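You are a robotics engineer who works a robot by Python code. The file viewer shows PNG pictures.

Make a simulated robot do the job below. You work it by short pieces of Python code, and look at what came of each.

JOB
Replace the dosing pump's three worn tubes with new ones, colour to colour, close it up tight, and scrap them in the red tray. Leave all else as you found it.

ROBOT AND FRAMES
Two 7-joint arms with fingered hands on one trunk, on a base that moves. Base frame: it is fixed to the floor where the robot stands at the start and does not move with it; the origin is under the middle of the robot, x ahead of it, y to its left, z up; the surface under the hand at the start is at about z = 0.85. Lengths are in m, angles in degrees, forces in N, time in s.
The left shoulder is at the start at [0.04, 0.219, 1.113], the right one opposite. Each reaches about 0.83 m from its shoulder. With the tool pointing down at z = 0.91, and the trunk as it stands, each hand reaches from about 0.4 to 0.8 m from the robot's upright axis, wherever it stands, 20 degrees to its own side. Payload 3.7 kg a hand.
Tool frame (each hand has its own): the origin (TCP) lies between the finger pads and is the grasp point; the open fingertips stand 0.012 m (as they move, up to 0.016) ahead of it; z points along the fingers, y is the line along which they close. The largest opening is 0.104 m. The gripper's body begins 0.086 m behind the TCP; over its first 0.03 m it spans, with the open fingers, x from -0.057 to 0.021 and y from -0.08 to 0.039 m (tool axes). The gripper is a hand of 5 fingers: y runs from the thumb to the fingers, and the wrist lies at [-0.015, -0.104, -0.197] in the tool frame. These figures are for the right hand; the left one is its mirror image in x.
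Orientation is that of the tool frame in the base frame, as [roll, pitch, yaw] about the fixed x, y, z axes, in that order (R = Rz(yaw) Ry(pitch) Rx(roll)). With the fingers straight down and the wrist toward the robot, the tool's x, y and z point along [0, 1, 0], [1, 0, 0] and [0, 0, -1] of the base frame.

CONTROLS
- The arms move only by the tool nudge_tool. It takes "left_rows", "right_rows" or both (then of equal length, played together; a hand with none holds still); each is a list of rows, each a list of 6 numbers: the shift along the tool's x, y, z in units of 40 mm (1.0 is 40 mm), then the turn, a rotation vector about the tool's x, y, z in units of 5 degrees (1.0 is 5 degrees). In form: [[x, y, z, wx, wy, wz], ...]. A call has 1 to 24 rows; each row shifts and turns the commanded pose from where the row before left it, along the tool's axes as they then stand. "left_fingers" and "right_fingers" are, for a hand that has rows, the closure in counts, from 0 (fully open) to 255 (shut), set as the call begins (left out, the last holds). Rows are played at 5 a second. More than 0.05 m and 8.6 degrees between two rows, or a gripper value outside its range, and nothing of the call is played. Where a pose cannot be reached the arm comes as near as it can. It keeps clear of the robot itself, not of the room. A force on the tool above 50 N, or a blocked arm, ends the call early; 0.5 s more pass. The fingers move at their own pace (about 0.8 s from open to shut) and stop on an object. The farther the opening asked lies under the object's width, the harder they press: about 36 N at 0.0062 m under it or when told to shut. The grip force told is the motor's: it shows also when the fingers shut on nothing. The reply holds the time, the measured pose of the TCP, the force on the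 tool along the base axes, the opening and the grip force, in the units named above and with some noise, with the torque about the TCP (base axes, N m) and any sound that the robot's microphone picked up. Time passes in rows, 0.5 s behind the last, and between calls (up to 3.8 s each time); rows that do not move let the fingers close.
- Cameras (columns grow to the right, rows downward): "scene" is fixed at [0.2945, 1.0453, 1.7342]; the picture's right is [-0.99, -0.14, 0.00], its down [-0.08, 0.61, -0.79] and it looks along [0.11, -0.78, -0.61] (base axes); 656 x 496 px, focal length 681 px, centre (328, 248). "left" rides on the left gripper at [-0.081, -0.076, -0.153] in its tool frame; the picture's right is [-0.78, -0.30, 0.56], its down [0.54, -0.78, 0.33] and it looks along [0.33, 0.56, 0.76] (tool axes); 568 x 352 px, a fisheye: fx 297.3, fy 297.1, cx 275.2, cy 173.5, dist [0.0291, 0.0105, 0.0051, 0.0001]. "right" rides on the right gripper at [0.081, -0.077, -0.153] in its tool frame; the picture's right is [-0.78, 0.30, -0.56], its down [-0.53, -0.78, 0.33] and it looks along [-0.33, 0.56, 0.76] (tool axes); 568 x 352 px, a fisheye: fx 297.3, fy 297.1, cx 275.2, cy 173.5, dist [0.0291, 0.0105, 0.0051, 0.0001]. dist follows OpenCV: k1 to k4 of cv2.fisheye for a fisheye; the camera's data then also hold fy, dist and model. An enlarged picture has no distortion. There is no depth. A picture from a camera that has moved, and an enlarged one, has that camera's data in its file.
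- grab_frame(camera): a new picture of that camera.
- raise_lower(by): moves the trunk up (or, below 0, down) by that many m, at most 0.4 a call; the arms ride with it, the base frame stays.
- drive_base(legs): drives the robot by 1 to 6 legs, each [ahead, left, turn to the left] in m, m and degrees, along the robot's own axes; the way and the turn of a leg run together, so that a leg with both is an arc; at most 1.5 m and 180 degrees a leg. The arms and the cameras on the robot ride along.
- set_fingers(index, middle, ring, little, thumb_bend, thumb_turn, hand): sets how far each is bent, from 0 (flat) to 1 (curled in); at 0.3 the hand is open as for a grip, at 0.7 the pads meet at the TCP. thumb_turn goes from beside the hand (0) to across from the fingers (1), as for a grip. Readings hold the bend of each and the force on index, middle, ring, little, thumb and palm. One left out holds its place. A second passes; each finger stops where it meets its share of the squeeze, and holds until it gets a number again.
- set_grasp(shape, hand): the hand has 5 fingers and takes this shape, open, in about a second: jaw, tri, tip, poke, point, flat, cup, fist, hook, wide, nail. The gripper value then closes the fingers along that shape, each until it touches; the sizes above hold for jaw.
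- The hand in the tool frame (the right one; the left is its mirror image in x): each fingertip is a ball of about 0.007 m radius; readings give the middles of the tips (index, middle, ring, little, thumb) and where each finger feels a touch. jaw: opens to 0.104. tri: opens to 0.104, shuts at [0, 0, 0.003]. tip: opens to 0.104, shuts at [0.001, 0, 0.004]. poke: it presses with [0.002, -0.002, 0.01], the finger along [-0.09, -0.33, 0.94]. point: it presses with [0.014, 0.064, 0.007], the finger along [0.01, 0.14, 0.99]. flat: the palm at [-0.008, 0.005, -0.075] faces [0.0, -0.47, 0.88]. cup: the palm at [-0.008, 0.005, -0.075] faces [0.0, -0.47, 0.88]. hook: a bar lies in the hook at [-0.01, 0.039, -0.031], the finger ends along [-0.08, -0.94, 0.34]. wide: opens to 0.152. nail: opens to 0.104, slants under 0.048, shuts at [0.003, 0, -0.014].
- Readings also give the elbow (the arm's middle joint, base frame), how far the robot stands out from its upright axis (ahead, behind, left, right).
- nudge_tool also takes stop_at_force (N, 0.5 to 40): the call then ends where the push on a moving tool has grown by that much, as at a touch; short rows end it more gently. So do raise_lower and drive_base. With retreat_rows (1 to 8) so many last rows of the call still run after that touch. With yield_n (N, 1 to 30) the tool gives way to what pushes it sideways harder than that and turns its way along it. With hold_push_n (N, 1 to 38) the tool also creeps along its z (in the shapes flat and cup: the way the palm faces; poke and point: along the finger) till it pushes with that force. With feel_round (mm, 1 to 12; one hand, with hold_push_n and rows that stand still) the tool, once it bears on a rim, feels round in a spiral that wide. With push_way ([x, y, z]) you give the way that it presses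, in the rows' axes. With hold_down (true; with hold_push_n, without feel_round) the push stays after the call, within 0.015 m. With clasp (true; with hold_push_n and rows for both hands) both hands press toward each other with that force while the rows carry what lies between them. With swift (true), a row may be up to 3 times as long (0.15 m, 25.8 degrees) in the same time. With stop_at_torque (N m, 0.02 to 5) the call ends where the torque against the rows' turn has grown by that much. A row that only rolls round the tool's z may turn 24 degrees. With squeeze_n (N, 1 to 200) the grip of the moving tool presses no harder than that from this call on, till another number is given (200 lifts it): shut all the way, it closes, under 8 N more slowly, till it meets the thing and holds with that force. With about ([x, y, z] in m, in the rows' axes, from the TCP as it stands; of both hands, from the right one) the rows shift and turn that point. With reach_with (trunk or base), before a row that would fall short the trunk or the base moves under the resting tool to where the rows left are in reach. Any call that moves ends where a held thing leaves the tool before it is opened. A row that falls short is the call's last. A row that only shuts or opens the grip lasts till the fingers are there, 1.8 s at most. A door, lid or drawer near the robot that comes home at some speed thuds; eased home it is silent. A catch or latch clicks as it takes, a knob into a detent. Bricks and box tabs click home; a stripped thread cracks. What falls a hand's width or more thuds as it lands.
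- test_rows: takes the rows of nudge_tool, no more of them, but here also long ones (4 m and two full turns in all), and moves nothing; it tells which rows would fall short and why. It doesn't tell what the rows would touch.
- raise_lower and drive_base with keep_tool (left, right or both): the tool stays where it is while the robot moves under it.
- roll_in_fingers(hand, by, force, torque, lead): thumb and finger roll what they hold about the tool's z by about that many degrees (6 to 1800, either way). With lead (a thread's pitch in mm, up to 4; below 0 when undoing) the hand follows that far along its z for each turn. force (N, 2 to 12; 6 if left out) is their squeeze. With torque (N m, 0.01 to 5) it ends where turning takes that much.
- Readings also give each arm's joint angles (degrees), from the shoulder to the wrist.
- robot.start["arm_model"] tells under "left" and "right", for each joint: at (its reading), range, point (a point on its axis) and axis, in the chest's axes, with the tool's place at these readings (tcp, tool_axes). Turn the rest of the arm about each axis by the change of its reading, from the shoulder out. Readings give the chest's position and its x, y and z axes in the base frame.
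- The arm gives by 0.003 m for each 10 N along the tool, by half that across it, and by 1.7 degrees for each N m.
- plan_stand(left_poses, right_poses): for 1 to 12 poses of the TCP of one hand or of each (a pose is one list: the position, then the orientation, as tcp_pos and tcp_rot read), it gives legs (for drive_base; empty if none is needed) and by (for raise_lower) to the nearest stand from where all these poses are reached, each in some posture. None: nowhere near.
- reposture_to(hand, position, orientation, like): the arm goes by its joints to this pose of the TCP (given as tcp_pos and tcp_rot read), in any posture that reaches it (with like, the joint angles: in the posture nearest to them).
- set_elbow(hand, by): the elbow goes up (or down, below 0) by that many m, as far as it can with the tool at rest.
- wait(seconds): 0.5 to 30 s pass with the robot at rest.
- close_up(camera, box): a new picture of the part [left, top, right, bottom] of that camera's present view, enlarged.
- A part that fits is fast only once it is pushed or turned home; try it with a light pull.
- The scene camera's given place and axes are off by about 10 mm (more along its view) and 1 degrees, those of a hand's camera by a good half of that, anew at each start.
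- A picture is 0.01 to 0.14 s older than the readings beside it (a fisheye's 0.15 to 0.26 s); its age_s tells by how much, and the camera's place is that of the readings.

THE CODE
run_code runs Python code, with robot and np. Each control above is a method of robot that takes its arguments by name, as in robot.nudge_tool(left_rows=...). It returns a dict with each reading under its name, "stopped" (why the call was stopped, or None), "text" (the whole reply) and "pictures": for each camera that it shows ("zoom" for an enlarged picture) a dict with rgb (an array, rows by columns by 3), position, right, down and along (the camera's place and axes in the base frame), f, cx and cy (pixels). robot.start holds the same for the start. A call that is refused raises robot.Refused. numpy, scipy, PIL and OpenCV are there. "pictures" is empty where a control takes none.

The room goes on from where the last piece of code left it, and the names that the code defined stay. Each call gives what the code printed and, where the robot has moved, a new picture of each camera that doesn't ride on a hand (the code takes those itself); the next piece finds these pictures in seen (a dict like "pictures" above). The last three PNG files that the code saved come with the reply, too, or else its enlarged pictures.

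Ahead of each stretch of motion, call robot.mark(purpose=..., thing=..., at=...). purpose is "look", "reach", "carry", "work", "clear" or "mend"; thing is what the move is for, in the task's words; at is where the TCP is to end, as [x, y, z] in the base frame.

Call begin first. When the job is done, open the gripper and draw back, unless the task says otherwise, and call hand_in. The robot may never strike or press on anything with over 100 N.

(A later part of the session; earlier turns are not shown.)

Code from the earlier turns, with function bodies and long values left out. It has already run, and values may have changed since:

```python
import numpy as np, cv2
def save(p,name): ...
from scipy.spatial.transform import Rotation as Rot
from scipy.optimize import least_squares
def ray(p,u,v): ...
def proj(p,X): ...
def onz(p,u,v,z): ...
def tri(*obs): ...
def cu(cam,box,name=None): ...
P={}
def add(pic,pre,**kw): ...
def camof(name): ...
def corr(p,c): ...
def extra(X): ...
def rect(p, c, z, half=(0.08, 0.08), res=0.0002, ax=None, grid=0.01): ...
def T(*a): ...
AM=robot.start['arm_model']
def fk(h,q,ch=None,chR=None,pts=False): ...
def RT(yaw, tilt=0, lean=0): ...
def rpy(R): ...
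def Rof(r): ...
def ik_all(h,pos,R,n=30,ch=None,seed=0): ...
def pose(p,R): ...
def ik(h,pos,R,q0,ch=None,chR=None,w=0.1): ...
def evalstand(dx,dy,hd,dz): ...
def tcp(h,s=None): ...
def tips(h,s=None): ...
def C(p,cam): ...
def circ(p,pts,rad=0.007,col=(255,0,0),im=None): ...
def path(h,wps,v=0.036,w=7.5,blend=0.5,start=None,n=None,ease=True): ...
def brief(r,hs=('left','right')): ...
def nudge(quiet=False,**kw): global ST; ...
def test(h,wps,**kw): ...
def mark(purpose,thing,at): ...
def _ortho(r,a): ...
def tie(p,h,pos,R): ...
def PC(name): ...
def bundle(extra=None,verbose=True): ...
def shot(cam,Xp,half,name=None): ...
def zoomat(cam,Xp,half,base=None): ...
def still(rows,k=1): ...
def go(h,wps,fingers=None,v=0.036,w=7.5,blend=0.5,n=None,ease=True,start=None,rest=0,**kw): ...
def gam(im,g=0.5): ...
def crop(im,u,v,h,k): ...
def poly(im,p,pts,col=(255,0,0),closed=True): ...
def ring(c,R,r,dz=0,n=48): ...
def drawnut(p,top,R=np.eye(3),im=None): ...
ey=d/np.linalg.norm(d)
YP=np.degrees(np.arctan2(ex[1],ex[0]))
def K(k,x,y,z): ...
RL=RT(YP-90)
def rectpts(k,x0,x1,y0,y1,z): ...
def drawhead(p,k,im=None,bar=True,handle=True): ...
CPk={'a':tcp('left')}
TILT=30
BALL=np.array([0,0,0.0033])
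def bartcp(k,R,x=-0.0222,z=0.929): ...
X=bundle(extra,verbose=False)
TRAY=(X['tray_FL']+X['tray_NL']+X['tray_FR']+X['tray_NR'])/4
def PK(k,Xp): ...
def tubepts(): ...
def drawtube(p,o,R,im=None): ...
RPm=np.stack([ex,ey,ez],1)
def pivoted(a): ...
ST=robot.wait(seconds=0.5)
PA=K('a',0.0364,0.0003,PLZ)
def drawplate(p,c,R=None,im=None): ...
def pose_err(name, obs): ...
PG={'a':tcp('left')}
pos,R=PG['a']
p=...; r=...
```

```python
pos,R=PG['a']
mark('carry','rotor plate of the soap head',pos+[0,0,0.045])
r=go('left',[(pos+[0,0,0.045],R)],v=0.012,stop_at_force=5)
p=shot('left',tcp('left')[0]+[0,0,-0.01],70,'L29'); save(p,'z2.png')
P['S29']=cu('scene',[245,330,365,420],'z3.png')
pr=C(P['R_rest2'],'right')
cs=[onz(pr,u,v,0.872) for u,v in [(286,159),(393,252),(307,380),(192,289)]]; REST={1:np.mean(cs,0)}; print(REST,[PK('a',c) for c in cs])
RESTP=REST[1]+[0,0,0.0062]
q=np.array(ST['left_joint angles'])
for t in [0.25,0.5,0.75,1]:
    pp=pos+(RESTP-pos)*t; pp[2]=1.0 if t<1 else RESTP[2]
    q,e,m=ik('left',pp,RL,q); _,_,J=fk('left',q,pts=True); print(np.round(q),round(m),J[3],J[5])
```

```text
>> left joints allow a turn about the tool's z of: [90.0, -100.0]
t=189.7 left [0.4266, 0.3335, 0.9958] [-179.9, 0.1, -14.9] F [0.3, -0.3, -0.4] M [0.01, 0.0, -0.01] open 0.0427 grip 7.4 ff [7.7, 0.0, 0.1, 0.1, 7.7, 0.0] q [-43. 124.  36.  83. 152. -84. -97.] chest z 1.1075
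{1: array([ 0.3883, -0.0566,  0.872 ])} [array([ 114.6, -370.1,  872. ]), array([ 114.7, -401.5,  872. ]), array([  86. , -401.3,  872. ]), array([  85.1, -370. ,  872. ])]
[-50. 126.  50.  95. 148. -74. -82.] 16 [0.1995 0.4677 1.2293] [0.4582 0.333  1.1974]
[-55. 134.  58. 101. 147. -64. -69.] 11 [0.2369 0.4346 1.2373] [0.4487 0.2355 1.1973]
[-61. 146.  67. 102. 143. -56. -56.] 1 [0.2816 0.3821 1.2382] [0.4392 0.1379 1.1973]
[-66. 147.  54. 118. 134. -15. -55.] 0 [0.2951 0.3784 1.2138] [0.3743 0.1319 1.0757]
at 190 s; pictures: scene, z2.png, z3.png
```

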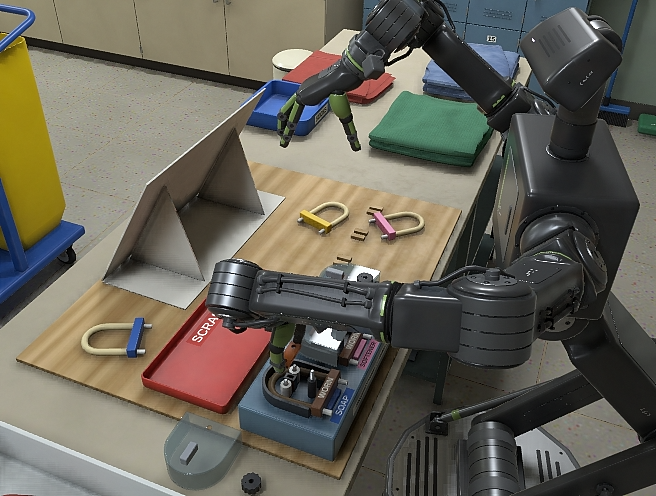

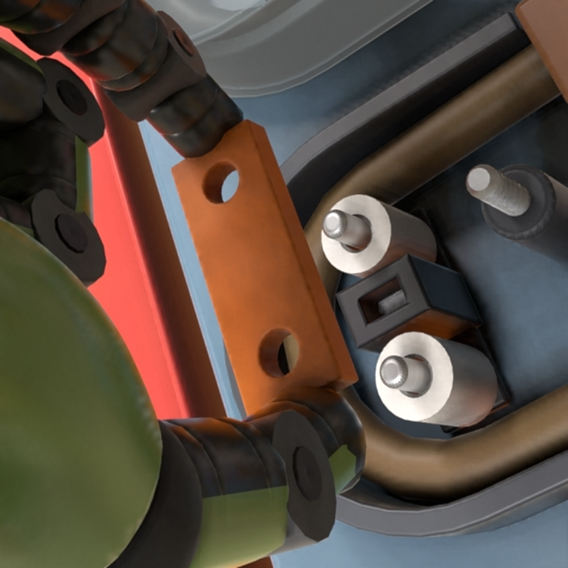

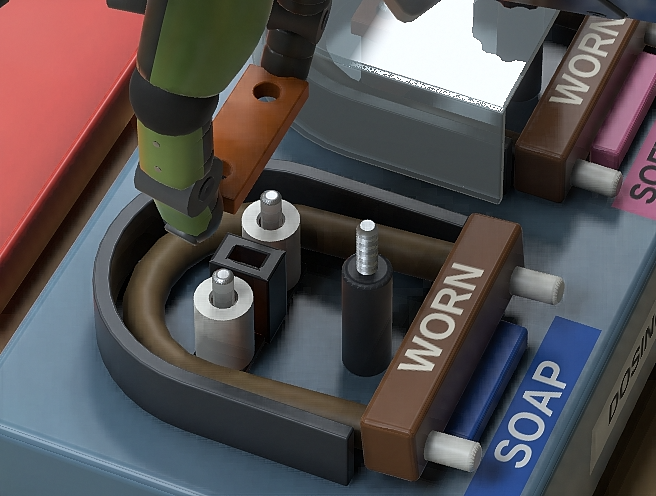

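```python
def both(lw,rw,rest=0,v=0.036,w=7.5):
    a=path('left',lw,v=v,w=w); b=path('right',rw,v=v,w=w); n=max(len(a),len(b))
    return still(path('left',lw,v=v,w=w,n=n),rest),still(path('right',rw,v=v,w=w,n=n),rest)
pos,R=tcp('left')
lw=[(np.r_[pos[:2]+[0.0,-0.05],1.01],RL),(np.array([0.395,0.03,1.01]),RL),(RESTP+[0,0,0.06],RL),(RESTP+[0,0,0.018],RL)]
rw=[(np.array([0.44,-0.30,1.12]),RT(10))]
a,b=both(lw,rw)
print(len(a),robot.test_rows(left_rows=a,right_rows=b)['text'])
```

```text
15 left hand would fall short: row 10, 11, 12, 13, 14 (row 10: joint 1, 2 at its end (1 is at the shoulder); short by 0.004 m and 0.0 degrees; another posture of the arm reaches the last pose; with reach_with the robot looks for a place from which the rows are in reach)
left fingertips at the last pose, as now bent (base frame): [[0.382, -0.084, 0.893], [0.398, -0.056, 0.955], [0.414, -0.059, 0.962], [0.426, -0.062, 0.967], [0.397, -0.028, 0.894]]
right fingertips at the last pose, as now bent (base frame): [[0.496, -0.285, 1.118], [0.5, -0.302, 1.117], [0.503, -0.318, 1.121], [0.504, -0.334, 1.14], [0.382, -0.311, 1.119]]
at 190 s; pictures: scene
```

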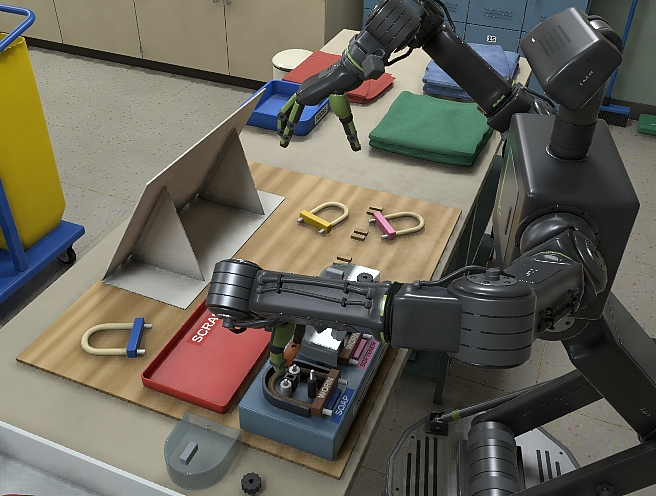

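```python
CH=np.array(ST['chest position']); CHR=np.array(ST['chest axes']).T
def ik_el(h,pos,R,q0,ez_,ch=None):
    rg=np.array(AM[h]['range']); q0=np.clip(q0,rg[:,0]+1,rg[:,1]-1)
    def f(q):
        p,Rt,J=fk(h,q,ch,pts=True)
        return np.r_[(p-pos)*300,Rot.from_matrix(Rt@R.T).as_rotvec()*40,(J[3][2]-ez_)*30,0.0005*(q-q0)]
    s=least_squares(f,q0,bounds=(rg[:,0],rg[:,1]),max_nfev=80)
    return s.x,np.linalg.norm(s.fun[:3])/300,fk(h,s.x,ch,pts=True)[2][3]
q=np.array(ST['left_joint angles']); print(ST['left_elbow'])
for e in [1.2,1.16,1.12,1.10,1.08,1.06]:
    q,er,el=ik_el('left',tcp('left')[0],RL,q,e); print(np.round(q),round(er,4),el)
for e in [1.04,1.08,1.12,1.18]:
    q2,er,el=ik_el('left',RESTP,RL,np.array([80,40,-70,100,100,-70,-40.]),e); print('rest',np.round(q2),round(er,4),el)
```

```text
[0.1786, 0.4782, 1.2316]
[-53. 119.  51.  83. 145. -88. -91.] 0.0 [0.1807 0.4898 1.2   ]
[-66. 116.  72.  83. 137. -92. -85.] 0.0 [0.1837 0.4977 1.1651]
[-66. 116.  72.  83. 137. -92. -85.] 0.0002 [0.1832 0.498  1.165 ]
[-66. 116.  72.  83. 137. -92. -85.] 0.0002 [0.183  0.4982 1.1649]
[-66. 115.  72.  83. 137. -92. -85.] 0.0003 [0.1828 0.4983 1.1648]
[-66. 115.  72.  83. 137. -92. -85.] 0.0004 [0.1825 0.4984 1.1647]
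rest [ 76.  21. -79.  98.  97. -66. -33.] 0.0 [0.3352 0.316  1.04  ]
rest [ 85.  22. -89.  98. 105. -58. -35.] 0.0 [0.3404 0.3199 1.08  ]
rest [  93.   21. -100.   98.  114.  -50.  -38.] 0.0 [0.3424 0.317  1.12  ]
rest [ 105.   18. -115.   98.  131.  -39.  -48.] 0.0 [0.3392 0.2993 1.18  ]
at 190 s; pictures: none, as the robot has not moved
```

```python
cp,cR=CPk['a']
wps=[(K('a',0.09,0.10,0.995),RT(YP-45)),(np.r_[cp[:2],0.96],RT(YP)),(np.r_[cp[:2],0.921],RT(YP))]
mark('carry','rotor plate of the soap head',np.r_[cp[:2],0.911])
r=go('left',wps,v=0.03,rest=2)
pos,R=tcp('left'); p=shot('left',pos+[0,0,-0.01],70,'L30')
hc=np.r_[cp[:2],0.9052]; q=np.array([[-.0155,-.0052,0],[.0155,-.0052,0],[.0155,.0052,0],[-.0155,.0052,0]])
im=gam(p['rgb'],0.8); poly(im,p,hc+q@cR.T); Rpl=R@PG['a'][1].T@RPm
save(drawplate(p,pos+R@PG['a'][1].T@(K('a',0.0364,0.0003,0.9496)-PG['a'][0]),Rpl,im),'z1.png')
cu('scene',[150,415,240,483],'z2.png')
```

```text
>> left joints allow a turn about the tool's z of: [40.0, -30.0]
t=193.3 left [0.5518, 0.4568, 0.9213] [179.9, 0.3, 75.1] F [0.4, 0.2, -0.4] M [0.02, -0.02, 0.0] open 0.0427 grip 8.1 ff [7.6, 0.0, 0.0, 0.0, 7.7, 0.0] q [-44. 123.  19.  79. 137. -33. -25.] chest z 1.1064
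at 193 s; pictures: scene, z1.png, z2.png
```

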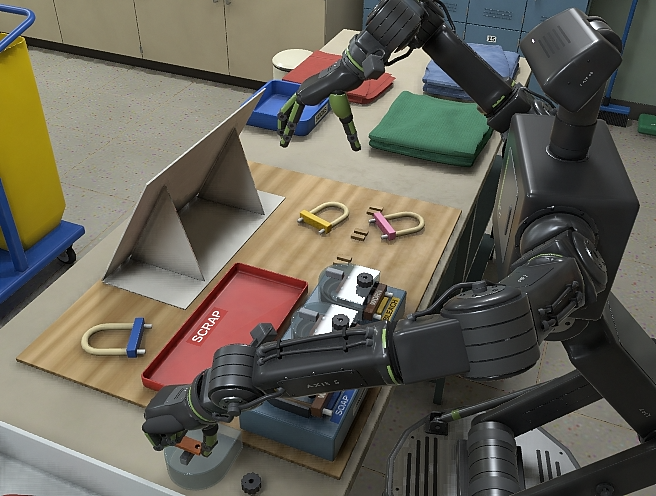

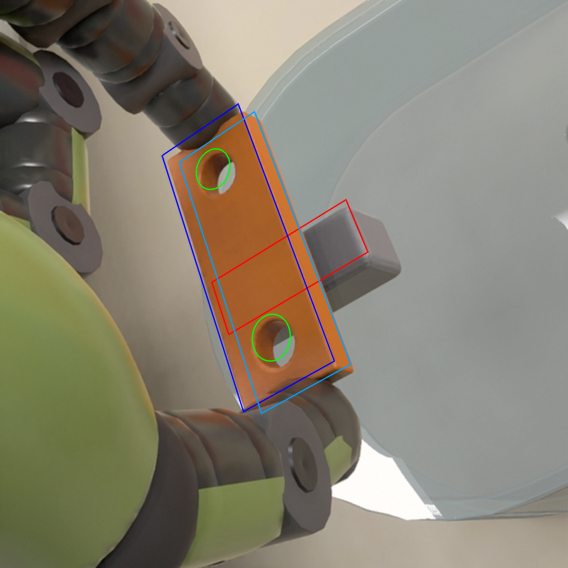

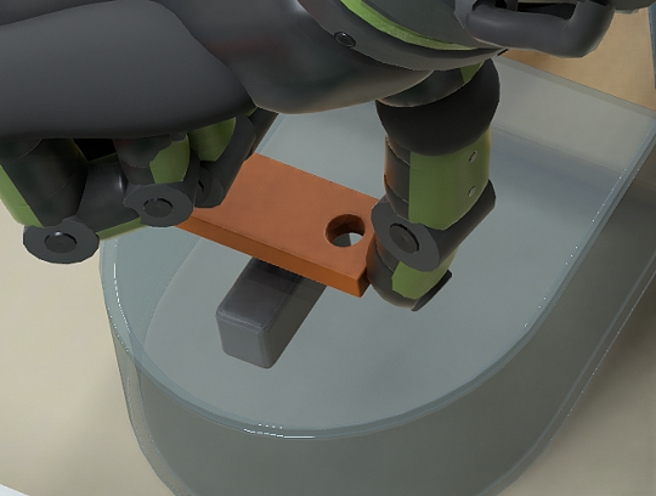

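```python
pos,R=tcp('left')
r=go('left',[(np.r_[pos[:2],0.906],R)],v=0.003,ease=False,stop_at_force=2.0)
if r['stopped'] and abs(r['left_tcp_pos'][2]-0.9112)<0.0025:
    PP={'a':tcp('left')}
    mark('clear','rotor plate of the soap head',PP['a'][0]+[0,0,0.03])
    r=nudge(left_rows=[[0]*6]*2,left_fingers=105)
pos,R=tcp('left'); p=shot('left',pos+[0,0,-0.01],70,'L31'); Rpl=R@PG['a'][1].T@RPm
save(drawplate(p,pos+R@PG['a'][1].T@(K('a',0.0364,0.0003,0.9496)-PG['a'][0]),Rpl),'z1.png')
cu('scene',[150,415,240,483],'z2.png')
def fit_tube(obs,o,R,prior=None):
    # obs: (picture, local point, u, v)
    def f(x):
        Rr=Rot.from_rotvec(x[3:]).as_matrix()@R; res=[]
        for p,l,u,v in obs:
            oo,d=ray(p,u,v); e=o+x[:3]+Rr@np.array(l)-oo; res+=list((e-d*(e@d))/0.0004)
        s=prior if prior is not None else [.005,.005,.005,.1,.1,.1]
        return np.r_[res,x/np.array(s)]
    s=least_squares(f,np.zeros(6),x_scale=0.001); print('fit rms mm',0.4*np.sqrt(np.mean(s.fun[:-6]**2)*3))
    return o+s.x[:3],Rot.from_rotvec(s.x[3:]).as_matrix()@R
LP=dict(FR=[.00725,-.0405,.0185],FL=[.00725,.0405,.0185],NR=[-.00725,-.0405,.0185],NL=[-.00725,.0405,.0185],nl=[-.00725,.0405,0],nr=[-.00725,-.0405,0],fl=[.00725,.0405,0],fr=[.00725,-.0405,0],tL=[-.0212,.031,.006],tR=[-.0212,-.031,.006])
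p=PC('S27')
wo,wR=fit_tube([(p,LP['FR'],470,159),(p,LP['NR'],522,171),(p,LP['FL'],362,369),(p,LP['NL'],415,383),(p,LP['nl'],418,427),(p,LP['fl'],365,415)],K('a',-0.024,0,0.925),Rot.from_rotvec(ey*0.08).as_matrix()@RPm,[.004,.001,.002,.02,.05,.03])
print(PK('a',wo),np.degrees(Rot.from_matrix(RPm.T@wR).as_rotvec())); save(drawtube(p,wo,wR),'z3.png')
```

```text
STOPPED: stopped in row 6 (left hand): the force on the tool changed by as much as was asked; the commanded pose now lies on the row's line, as far along as the tool got
>> left joints allow a turn about the tool's z of: [40.0, -30.0]
>> stopped in row 6 (left hand): the force on the tool changed by as much as was asked; the commanded pose now lies on the row's line, as far along as the tool got
t=194.9 left [0.5512, 0.4577, 0.9111] [179.9, 0.3, 75.1] F [-0.4, 0.7, 0.5] M [0.01, 0.01, 0.0] open 0.0426 grip 7.7 ff [8.2, 0.1, 0.1, 0.0, 8.2, 0.0] q [-46. 122.  20.  78. 136. -32. -26.] chest z 1.1064
>> left joints allow a turn about the tool's z of: [40.0, -30.0]
t=196.6 left [0.5511, 0.4576, 0.9111] [179.9, 0.3, 75.1] F [0.0, 0.2, 0.6] M [0.0, 0.0, 0.04] open 0.0615 grip 0.0 ff [0.1, 0.0, 0.1, 0.0, 0.0, 0.0] q [-46. 122.  20.  78. 136. -32. -26.] chest z 1.1064
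fit rms mm 0.4717278156569986
[-23.6   0.1 925.1] [0.5987 3.3905 1.2982]
at 197 s; pictures: scene, z1.png, z2.png, z3.png
```

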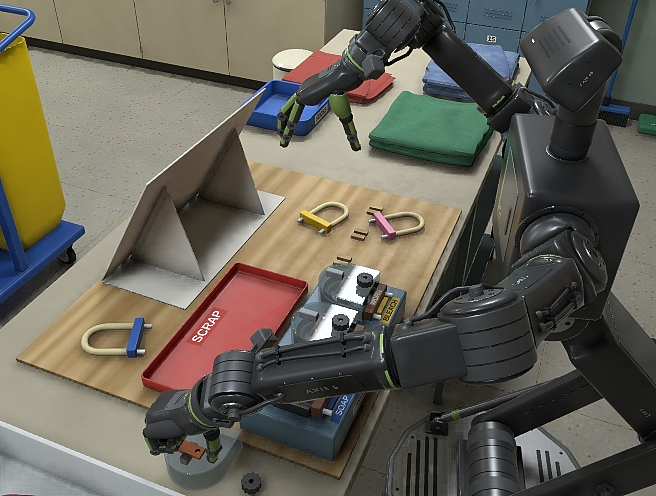

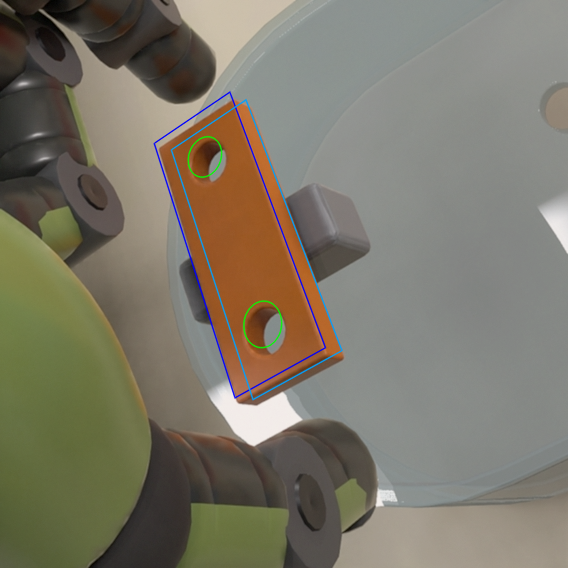

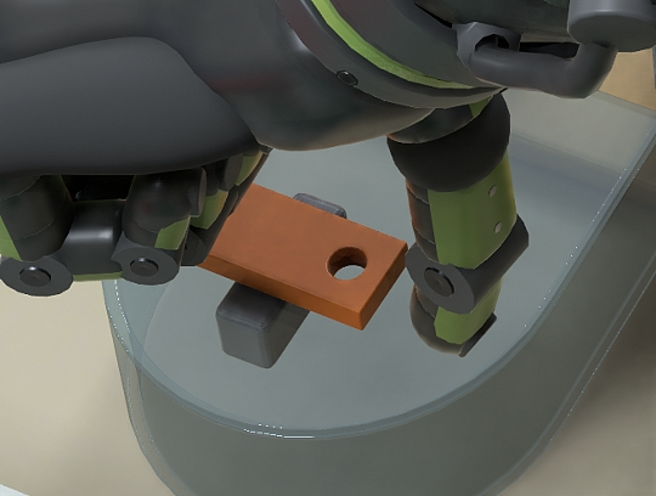

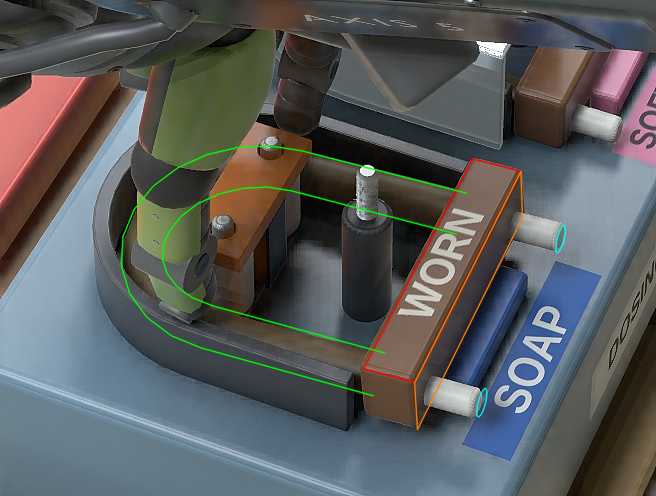

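```python
pos,R=tcp('left')
RBw=RT(YP-90+1,TILT)
BW=wo+wR@[0,0,0.0105]-RBw@BALL
wps=[(pos+[0,0,0.045],R),(K('a',0.06,0.10,1.005),RT(YP-35,8)),(BW+[0,0,0.06],RBw),(BW+[0,0,0.0],RBw)]
mark('reach','worn soap tube',BW)
r=go('left',wps[:3]+[(BW+[0,0,0.03],RBw)],fingers=22)
r=go('left',[(BW,RBw)],v=0.012,rest=2); print(BW)
p=shot('left',K('a',-0.01,0,0.935),110,'L32'); save(circ(p,tips('left'),im=drawtube(p,wo,wR)),'z1.png')
```

```text
>> left joints allow a turn about the tool's z of: [130.0, -90.0]
t=200.5 left [0.3671, 0.3467, 0.967] [-179.8, -29.9, -13.6] F [0.1, 0.3, -0.3] M [-0.01, 0.0, 0.01] open 0.0957 grip 0.1 ff [0.0, 0.1, 0.0, 0.0, 0.0, 0.1] q [ -9.  75.  29. 114. 118. -83. -91.] chest z 1.1082
>> left joints allow a turn about the tool's z of: [160.0, -100.0]
t=202.0 left [0.3678, 0.3497, 0.9411] [-179.9, -30.0, -14.1] F [-0.4, -0.5, 0.3] M [-0.01, -0.01, -0.02] open 0.0957 grip 0.1 ff [0.0, 0.0, 0.0, 0.1, 0.1, 0.1] q [-11.  71.  28. 114. 116. -83. -94.] chest z 1.1082
[0.367  0.3482 0.9384]
at 202 s; pictures: scene, z1.png
```

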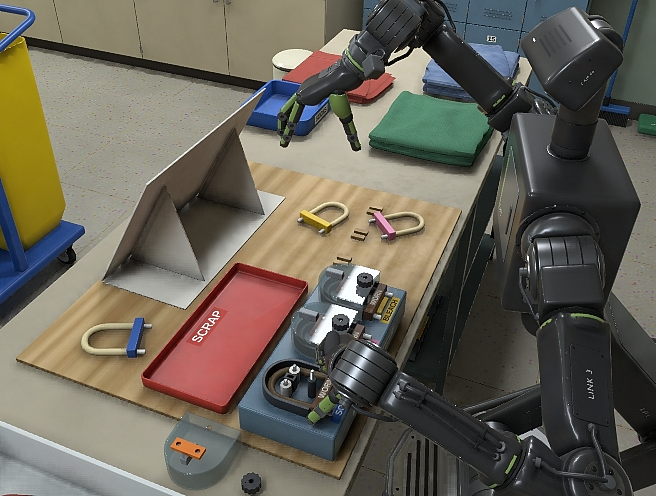

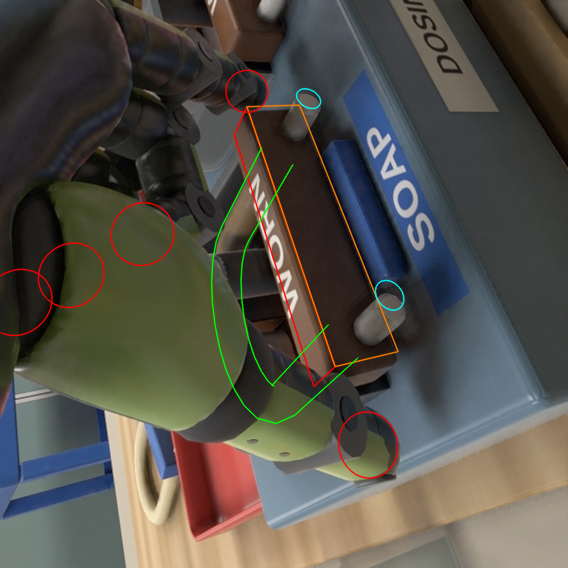

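```python
CMD={'left':None,'right':None}
def cmd(h): return CMD[h] if CMD[h] is not None else tcp(h)
def apply_rows(p,R,rows):
    for w in rows:
        p=p+R@(np.array(w[:3])*0.04); R=R@Rot.from_rotvec(np.radians(np.array(w[3:])*5)).as_matrix()
    return p,R
def nudge(quiet=False,**kw):
    global ST
    st={h:cmd(h) for h in ('left','right')}
    r=robot.nudge_tool(**kw); ST=r
    hs=[h for h in ('left','right') if kw.get(h+'_rows')]
    for h in hs:
        CMD[h]=None if (r['stopped'] or 'hold_push_n' in kw or 'yield_n' in kw or 'short' in r['text']) else apply_rows(*st[h],kw[h+'_rows'])
    if not quiet:
        brief(r,hs)
        for h in hs:
            if CMD[h] is not None: print('   meas-cmd mm',np.round(1000*(tcp(h)[0]-CMD[h][0]),1),'deg',np.round(np.degrees(Rot.from_matrix(tcp(h)[1]@CMD[h][1].T).as_rotvec()),1))
    return r
_path=path
def path(h,wps,start=None,**kw): return _path(h,wps,start=cmd(h) if start is None else start,**kw)
def brief(r,hs=('left','right')):
    if r.get('stopped'): print('STOPPED:',r['stopped'])
    for l in r['text'].split('\n'):
        if not l.startswith(('left_','right_','clock','trunk','robot x','stands','chest','stopped','left joints allow','right joints allow')): print('>>',l)
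        elif l.startswith(tuple(h+'_touch' for h in hs)+tuple(h+'_mean' for h in hs)): print('  ',l)
    for h in hs:
        print('t=%.1f'%r['clock'],h,r[h+'_tcp_pos'],r[h+'_tcp_rot'],'F',r[h+'_contact_force'],'M',r[h+'_moment'],'open',r[h+'_opening'],'grip',r[h+'_grasp_force'],'ff',r[h+'_finger forces'],'q',np.round(r[h+'_joint angles']),'el',r[h+'_elbow'],'chest z',r['chest position'][2])
CMD['left']=(np.array([0.3669,0.3497,0.9398]),RBw)
r=go('left',[(BW+[0,0,-0.0005],RBw)],n=1,rest=1,fingers=255,squeeze_n=15)
if not r['stopped'] and 0.074<r['left_opening']<0.082:
    mark('carry','worn soap tube',BW+[0,0,0.062])
    r=go('left',[(BW+[0,0,0.062],RBw)],v=0.015,stop_at_force=8)
P['S33']=cu('scene',[235,310,375,416],'z1.png')
```

```text
left_touch: [[-0.002, 0.0387, -0.0081], -, -, -, [-0.0006, -0.0429, -0.0006]]
t=202.9 left [0.3672, 0.3475, 0.9389] [180.0, -30.0, -14.1] F [-1.2, 0.6, 2.0] M [-0.08, 0.05, -0.02] open 0.0905 grip 14.8 ff [9.2, 0.1, 0.0, 0.1, 9.0, 0.0] q [-11.  71.  27. 114. 115. -83. -94.] el [0.041, 0.5215, 1.0137] chest z 1.1083
   meas-cmd mm [ 0.2 -0.7  1. ] deg [-0.   0.  -0.2]
at 203 s; pictures: scene, z1.png
```

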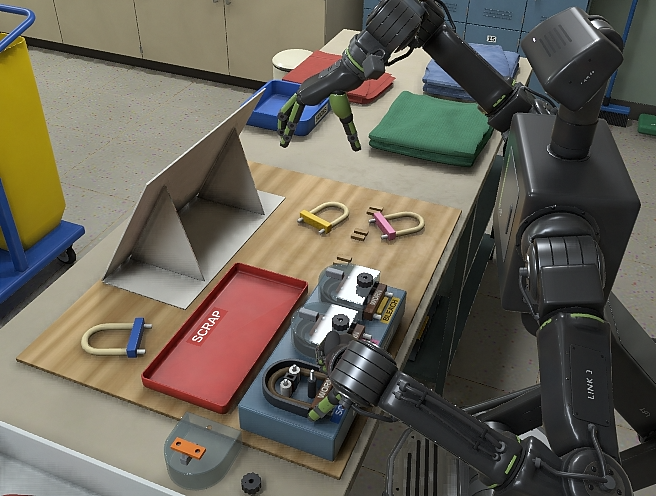

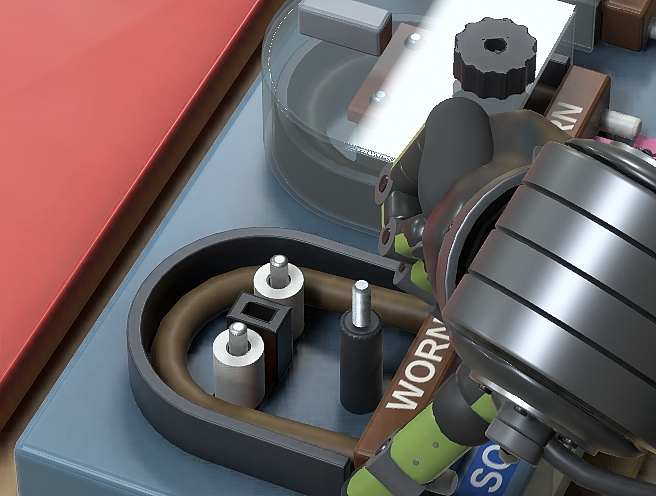

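```python
r=nudge(left_rows=[[0]*6]*2,left_fingers=255); print(r['left_fingertips'])
p=shot('left',K('a',-0.01,0,0.935),110,'L34'); save(circ(p,tips('left'),im=drawtube(p,wo,wR)),'z1.png')
```

```text
left_mean force: [-0.66, -1.05, 2.75]
   left_touch: [[-0.0025, 0.0376, -0.0069], -, -, -, [0.0004, -0.0431, -0.0016]]
t=203.6 left [0.3656, 0.3464, 0.9381] [179.8, -29.9, -14.0] F [-1.3, -2.3, 2.1] M [-0.07, 0.05, -0.04] open 0.0914 grip 15.0 ff [17.4, 0.0, 0.1, 0.1, 16.8, 0.1] q [-11.  71.  28. 114. 116. -83. -94.] el [0.041, 0.5215, 1.0137] chest z 1.1082
   meas-cmd mm [-1.4 -1.8  0.2] deg [-0.1  0.1 -0.2]
[[-0.0004, 0.046, 0.0051], [0.0092, -0.0045, -0.0559], [0.0257, -0.0059, -0.0627], [0.0361, -0.0068, -0.068], [0.0002, -0.0498, 0.0034]]
at 204 s; pictures: scene, z1.png
```

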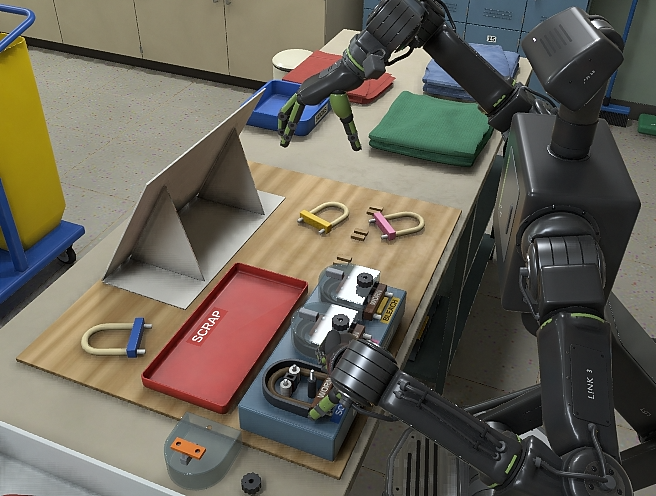

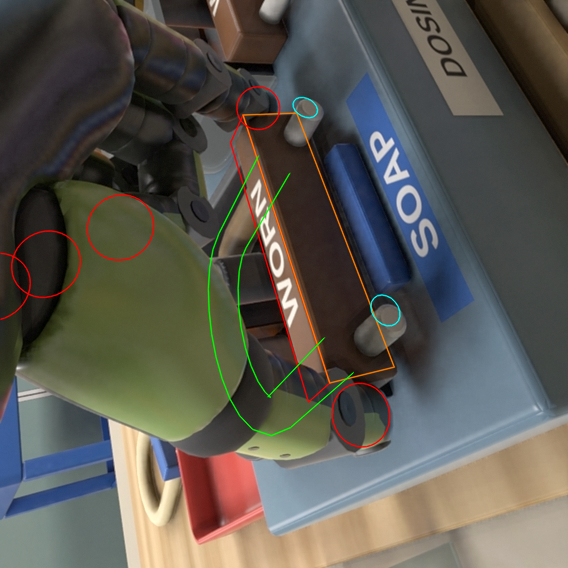

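```python
mark('carry','worn soap tube',BW+[0,0,0.062])
r=go('left',[(BW+[0.001,0.0005,0.062],RBw)],v=0.015,stop_at_force=8)
P['S35']=cu('scene',[235,310,375,416],'z1.png')
RTR=RT(YP-90,TILT)
TA=K('a',0.170,-0.015,0.0)
print(PK('a',TRAY))
```

```text
left_touch: [[-0.002, 0.0382, -0.0025], -, -, -, [-0.0013, -0.0443, 0.0001]]
t=206.7 left [0.3676, 0.3478, 1.0008] [180.0, -30.2, -14.2] F [0.0, -0.4, 0.3] M [0.02, 0.05, 0.02] open 0.0914 grip 15.0 ff [14.2, 0.0, 0.0, 0.1, 15.3, 0.0] q [ -5.  78.  29. 112. 122. -85. -89.] el [0.0579, 0.5311, 1.0501] chest z 1.1082
   meas-cmd mm [-0.4 -0.9  0.4] deg [-0.  -0.2 -0.3]
[ 205.1 -113.6  882.7]
at 207 s; pictures: scene, z1.png
```

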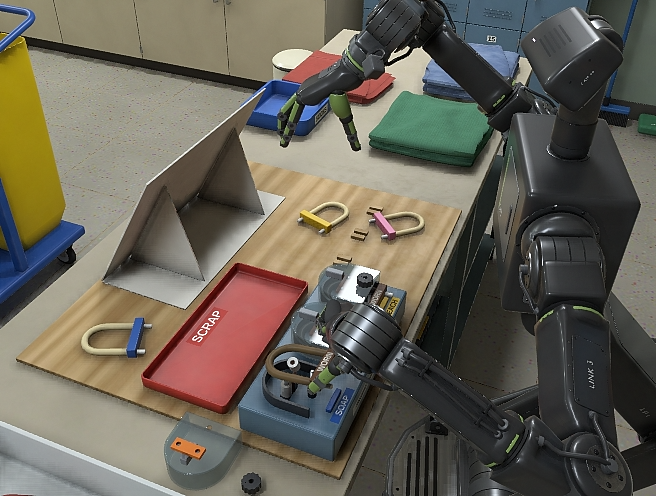

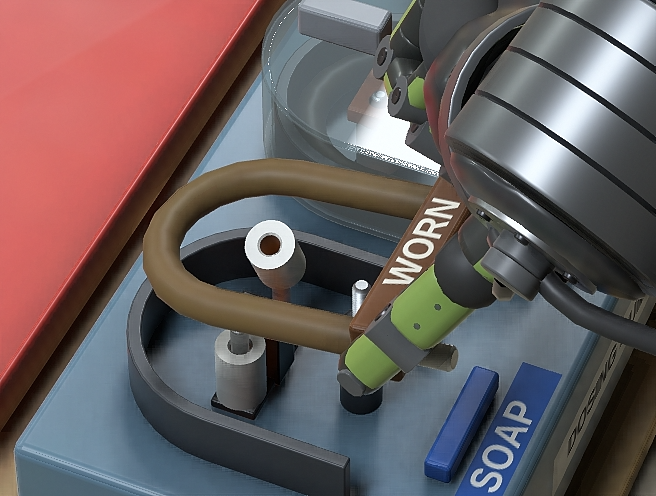

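```python
ST=robot.wait(seconds=0.5); brief(ST,['left'])
P['S36']=cu('scene',[260,340,335,397],'z1.png')
P['R36']=tie(cu('right',[0,85,70,190],'z2.png'),'right',*tcp('right'))
p=shot('left',K('a',0.03,0,0.95),60,'L36'); save(gam(p['rgb'],0.7),'z3.png')
```

```text
left_mean force: [0.11, 0.17, -0.57]
   left_touch: [[-0.0025, 0.0378, -0.0032], -, -, -, [-0.0019, -0.0441, 0.0005]]
t=207.2 left [0.3675, 0.3476, 1.0009] [180.0, -30.2, -14.2] F [0.7, -0.5, -0.3] M [-0.01, 0.0, -0.04] open 0.0914 grip 15.2 ff [14.2, 0.0, 0.0, 0.0, 15.4, 0.0] q [ -5.  78.  29. 112. 122. -85. -89.] el [0.0579, 0.5311, 1.0501] chest z 1.1082
at 207 s; pictures: scene, z1.png, z2.png, z3.png
```

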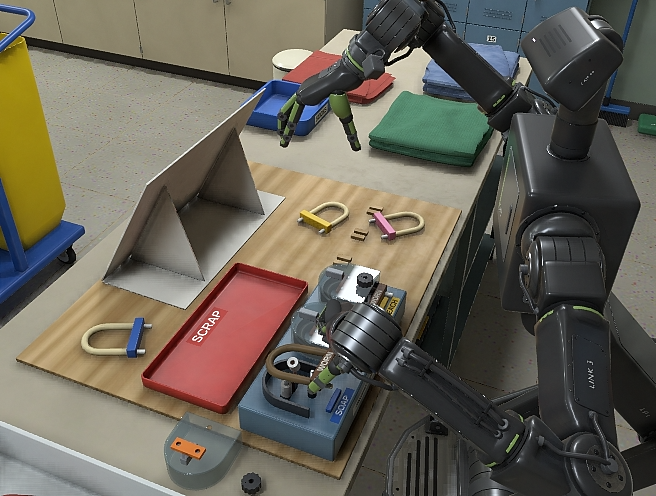

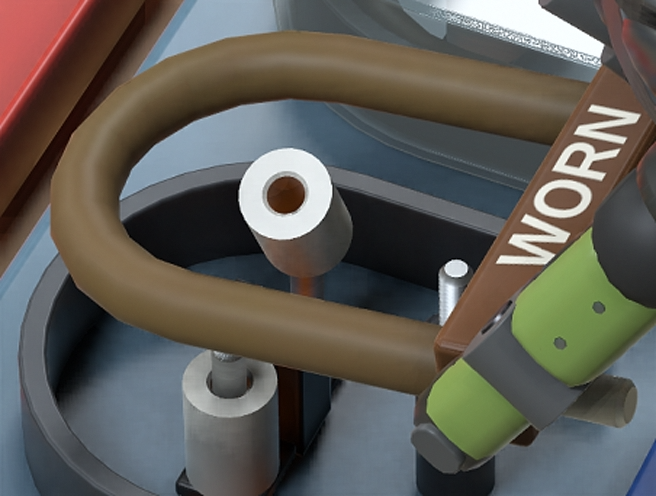

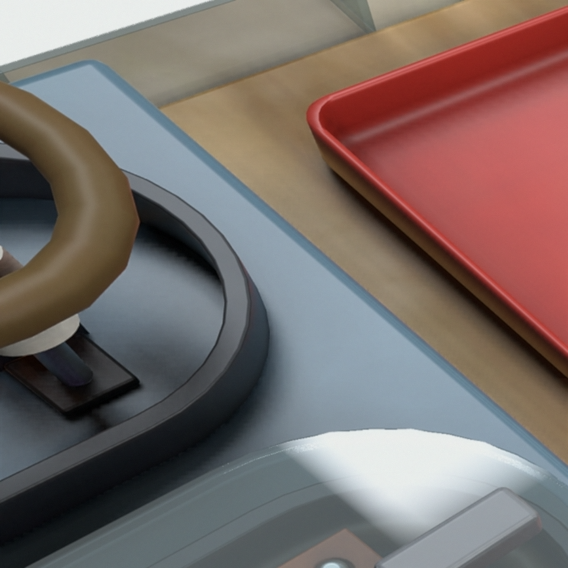

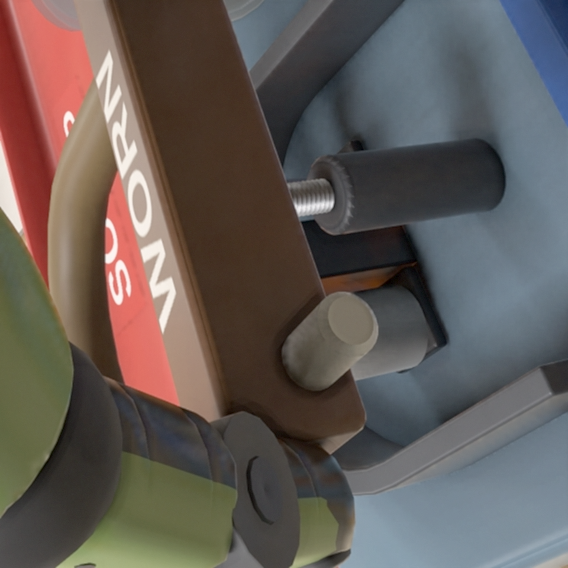

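```python
RTR=RT(YP-100,TILT)
TA=K('a',0.171,-0.024,0.878)
pos,R=cmd('left')
wps=[(pos+[0,0,0.03],R),(K('a',0.12,-0.015,1.03),RT(YP-97,TILT)),(TA+[0,0,0.09],RTR),(TA+[0,0,0.028],RTR)]
rows=test('left',wps+[(TA,RTR)])
mark('carry','worn soap tube',TA)
r=go('left',wps,v=0.028,rest=1)
cu('scene',[140,290,330,434],'z1.png')
p=shot('left',tcp('left')[0],130,'L37'); save(p,'z2.png')
```

```text
12 rows: every row is in reach
left fingertips at the last pose, as now bent (base frame): [[0.534, 0.231, 0.874], [0.532, 0.284, 0.935], [0.542, 0.281, 0.949], [0.55, 0.28, 0.958], [0.573, 0.318, 0.876]]
   left_touch: [[-0.0032, 0.0377, -0.0022], -, -, -, [0.0001, -0.0455, 0.0014]]
t=210.3 left [0.551, 0.2723, 0.9074] [179.8, -30.1, -24.9] F [-0.6, 0.1, 0.1] M [0.0, 0.02, -0.03] open 0.0901 grip 15.4 ff [13.7, 0.1, 0.0, 0.0, 14.8, 0.0] q [ -66.  130.   45.   74.  163.  -60. -134.] el [0.2407, 0.4525, 1.1821] chest z 1.1065
   meas-cmd mm [ 1.1 -2.5  1.4] deg [-0.2 -0.  -0.1]
at 210 s; pictures: scene, z1.png, z2.png
```

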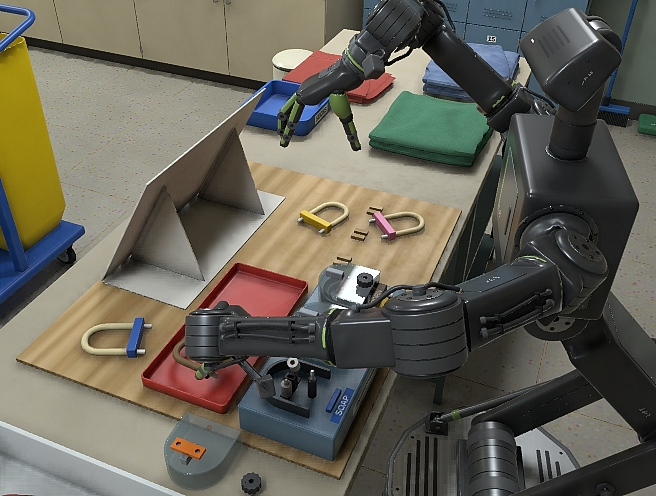

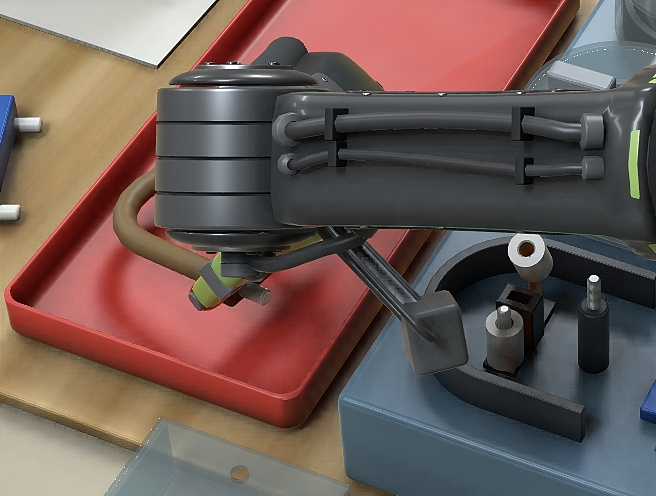

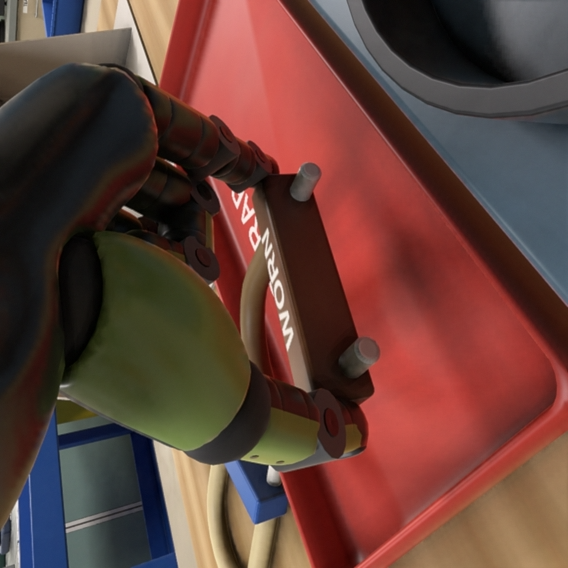

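```python
r=go('left',[(TA+[0,0,-0.004],RTR)],v=0.005,ease=False,stop_at_force=3.5)
print(tcp('left')[0][2])
if tcp('left')[0][2]<0.884:
    mark('clear','worn soap tube',tcp('left')[0]+[0,0,0.04])
    r=nudge(left_rows=[[0]*6]*1,left_fingers=10)
cu('scene',[140,290,330,434],'z1.png')
p=shot('left',tcp('left')[0],130,'L38'); save(p,'z2.png')
P['S38']=cu('scene',[265,345,335,398],'z3.png')
```

```text
left_touch: [[-0.003, 0.0381, -0.003], -, -, -, [-0.0006, -0.0438, 0.0013]]
>> left hand out of reach, approached as far as the arm can: row 3 (row 3: joint 1, 5 at its end (1 is at the shoulder); short by 0.006 m and 0.0 degrees)
t=211.3 left [0.5493, 0.2737, 0.8982] [-179.4, -30.1, -25.2] F [-0.9, -0.3, -0.2] M [0.0, 0.02, -0.01] open 0.0901 grip 15.3 ff [13.6, 0.0, 0.0, 0.0, 14.7, 0.0] q [ -67.  130.   45.   75.  163.  -58. -134.] el [0.2428, 0.4547, 1.179] chest z 1.1064
0.8982
at 211 s; pictures: scene, z1.png, z2.png, z3.png
```

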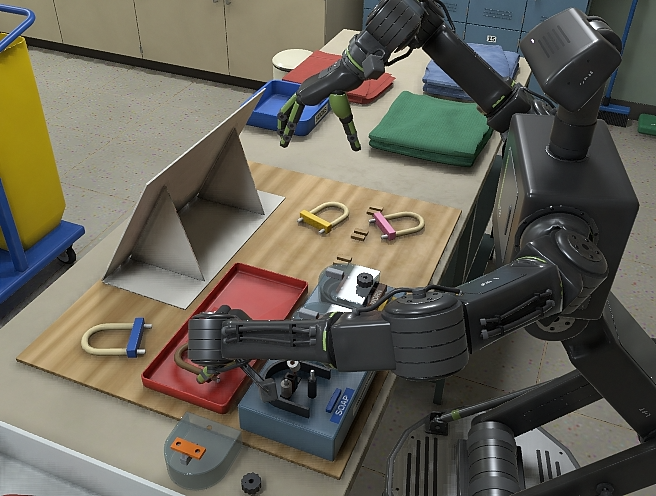

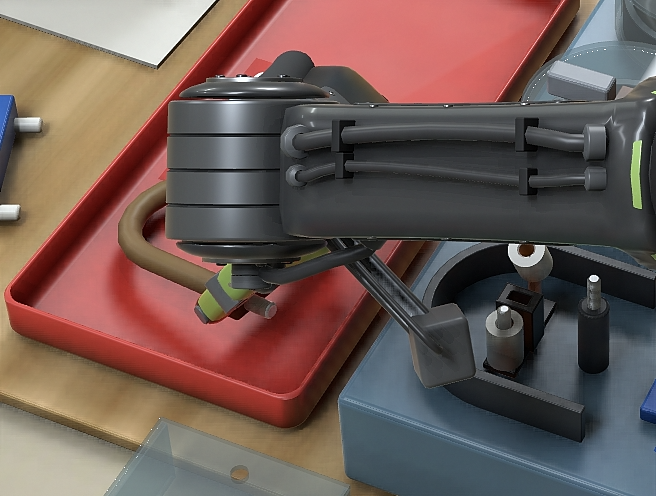

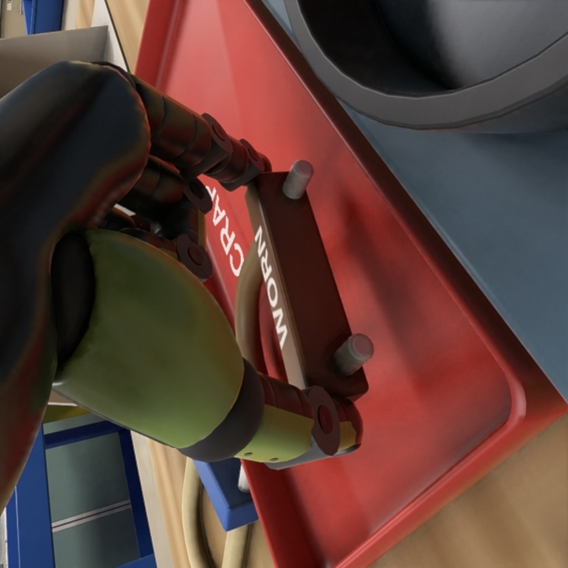

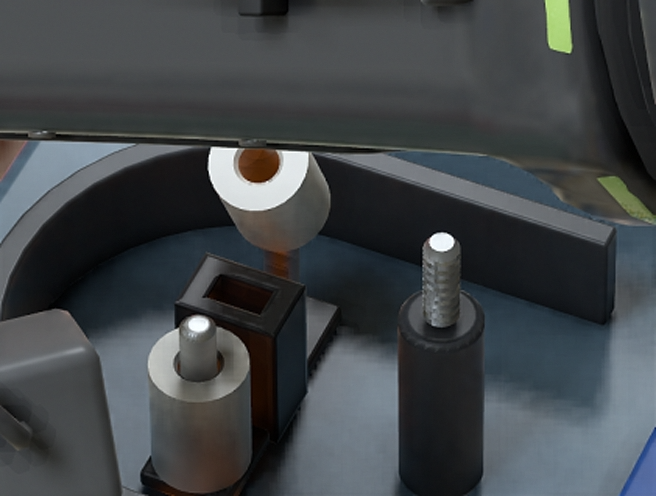

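```python
ST=r=robot.raise_lower(by=-0.023,stop_at_force=3.5); CMD={'left':None,'right':None}; brief(r,['left'])
if tcp('left')[0][2]<0.884:
    mark('clear','worn soap tube',tcp('left')[0]+[0,0,0.04])
    r=nudge(left_rows=[[0]*6]*1,left_fingers=10)
cu('scene',[140,290,330,434],'z1.png')
p=shot('left',tcp('left')[0],130,'L39'); save(p,'z2.png')
```

```text
STOPPED: the force on the tool changed by as much as was asked; the commanded pose is now the measured one
   left_touch: [[-0.0023, 0.0379, -0.0031], -, -, -, [-0.0005, -0.0442, 0.0017]]
t=213.3 left [0.5496, 0.2728, 0.881] [-179.5, -30.2, -25.1] F [0.3, 0.5, 0.7] M [-0.02, -0.05, 0.03] open 0.0909 grip 14.7 ff [14.6, 0.0, 0.1, 0.0, 15.2, 0.0] q [ -66.  130.   44.   76.  164.  -58. -134.] el [0.2411, 0.4557, 1.1599] chest z 1.0864
   left_mean force: [-0.09, -0.09, -0.13]
t=215.8 left [0.5495, 0.2728, 0.8807] [-179.4, -30.2, -25.2] F [0.3, 0.3, 0.1] M [-0.01, -0.02, 0.01] open 0.0961 grip 0.0 ff [0.0, 0.0, 0.0, 0.0, 0.0, 0.1] q [ -66.  130.   44.   76.  164.  -58. -134.] el [0.2426, 0.4525, 1.1589] chest z 1.0864
   meas-cmd mm [-0.1  0.  -0.3] deg [ 0.1 -0.  -0. ]
at 216 s; pictures: scene, z1.png, z2.png
```

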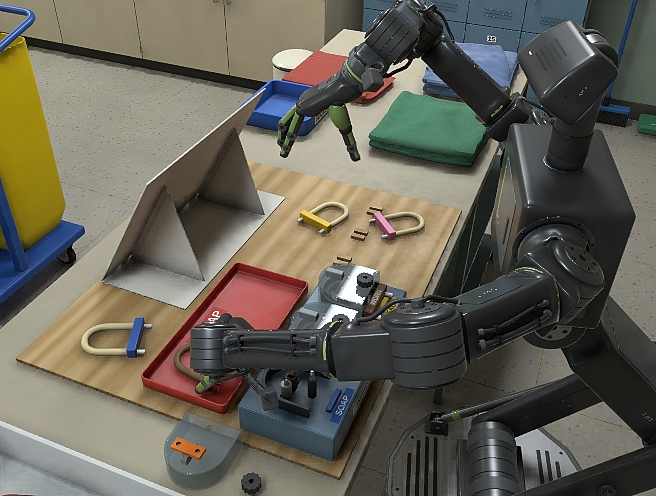

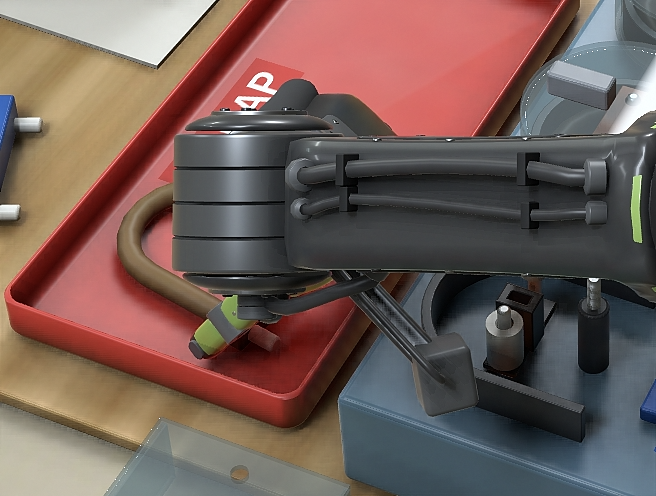

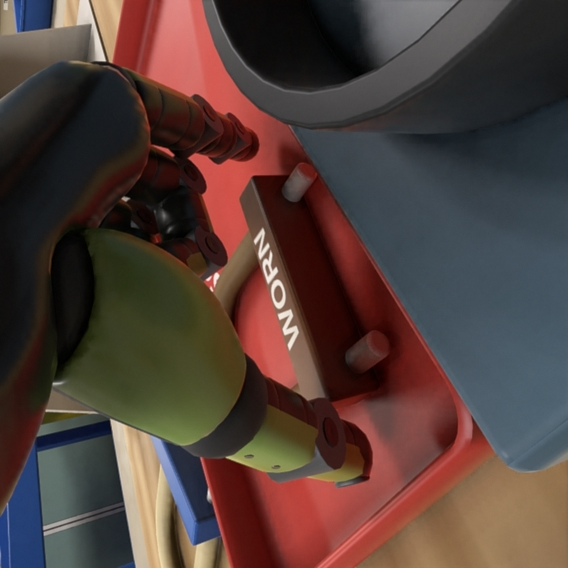

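```python
pos,R=cmd('left')
PINR=K('a',0.0363,-0.0156,0.9525)
HOV=PINR+ey*0.004+[0,0,0.055]
wps=[(pos+[0,0,0.05],R),(K('a',0.13,-0.02,1.0),RT(YP-95,18)),(HOV+[0.02,-0.005,0.012],RT(YP-90,3)),(HOV,RL)]
rows=test('left',wps)
mark('mend','roller of the soap head',PINR+[0,0,0.013])
r=go('left',wps[:1],n=3)
r=go('left',wps[1:],fingers=140,rest=2)
p=shot('left',PINR+[0,0,0.005],45,'L40'); save(p,'z1.png')
P['S40']=cu('scene',[265,345,335,398],'z2.png')
```

```text
9 rows: every row is in reach
left fingertips at the last pose, as now bent (base frame): [[0.407, 0.267, 1.004], [0.433, 0.323, 1.054], [0.449, 0.322, 1.062], [0.46, 0.32, 1.069], [0.438, 0.377, 1.005]]
t=216.8 left [0.5485, 0.2739, 0.9316] [-179.4, -30.1, -25.2] F [0.1, -0.5, 0.4] M [0.01, 0.0, -0.01] open 0.0961 grip 0.0 ff [0.1, 0.0, 0.0, 0.1, 0.0, 0.1] q [ -60.  130.   44.   76.  162.  -63. -129.] el [0.2317, 0.456, 1.184] chest z 1.0864
   meas-cmd mm [-1.1  1.1  0.6] deg [ 0.1  0.1 -0. ]
   left_mean force: [-0.39, 0.47, -0.4]
t=219.0 left [0.4214, 0.3208, 1.0042] [-179.9, 0.0, -14.8] F [0.2, 0.2, -0.8] M [-0.03, -0.03, 0.01] open 0.0459 grip 0.2 ff [0.1, 0.1, 0.1, 0.0, 0.0, 0.0] q [-40. 124.  38.  85. 153. -86. -93.] el [0.1739, 0.4751, 1.2207] chest z 1.089
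   meas-cmd mm [-1.6 -0.6 -3.3] deg [ 0.1 -0.   0.1]
at 219 s; pictures: scene, z1.png, z2.png
```

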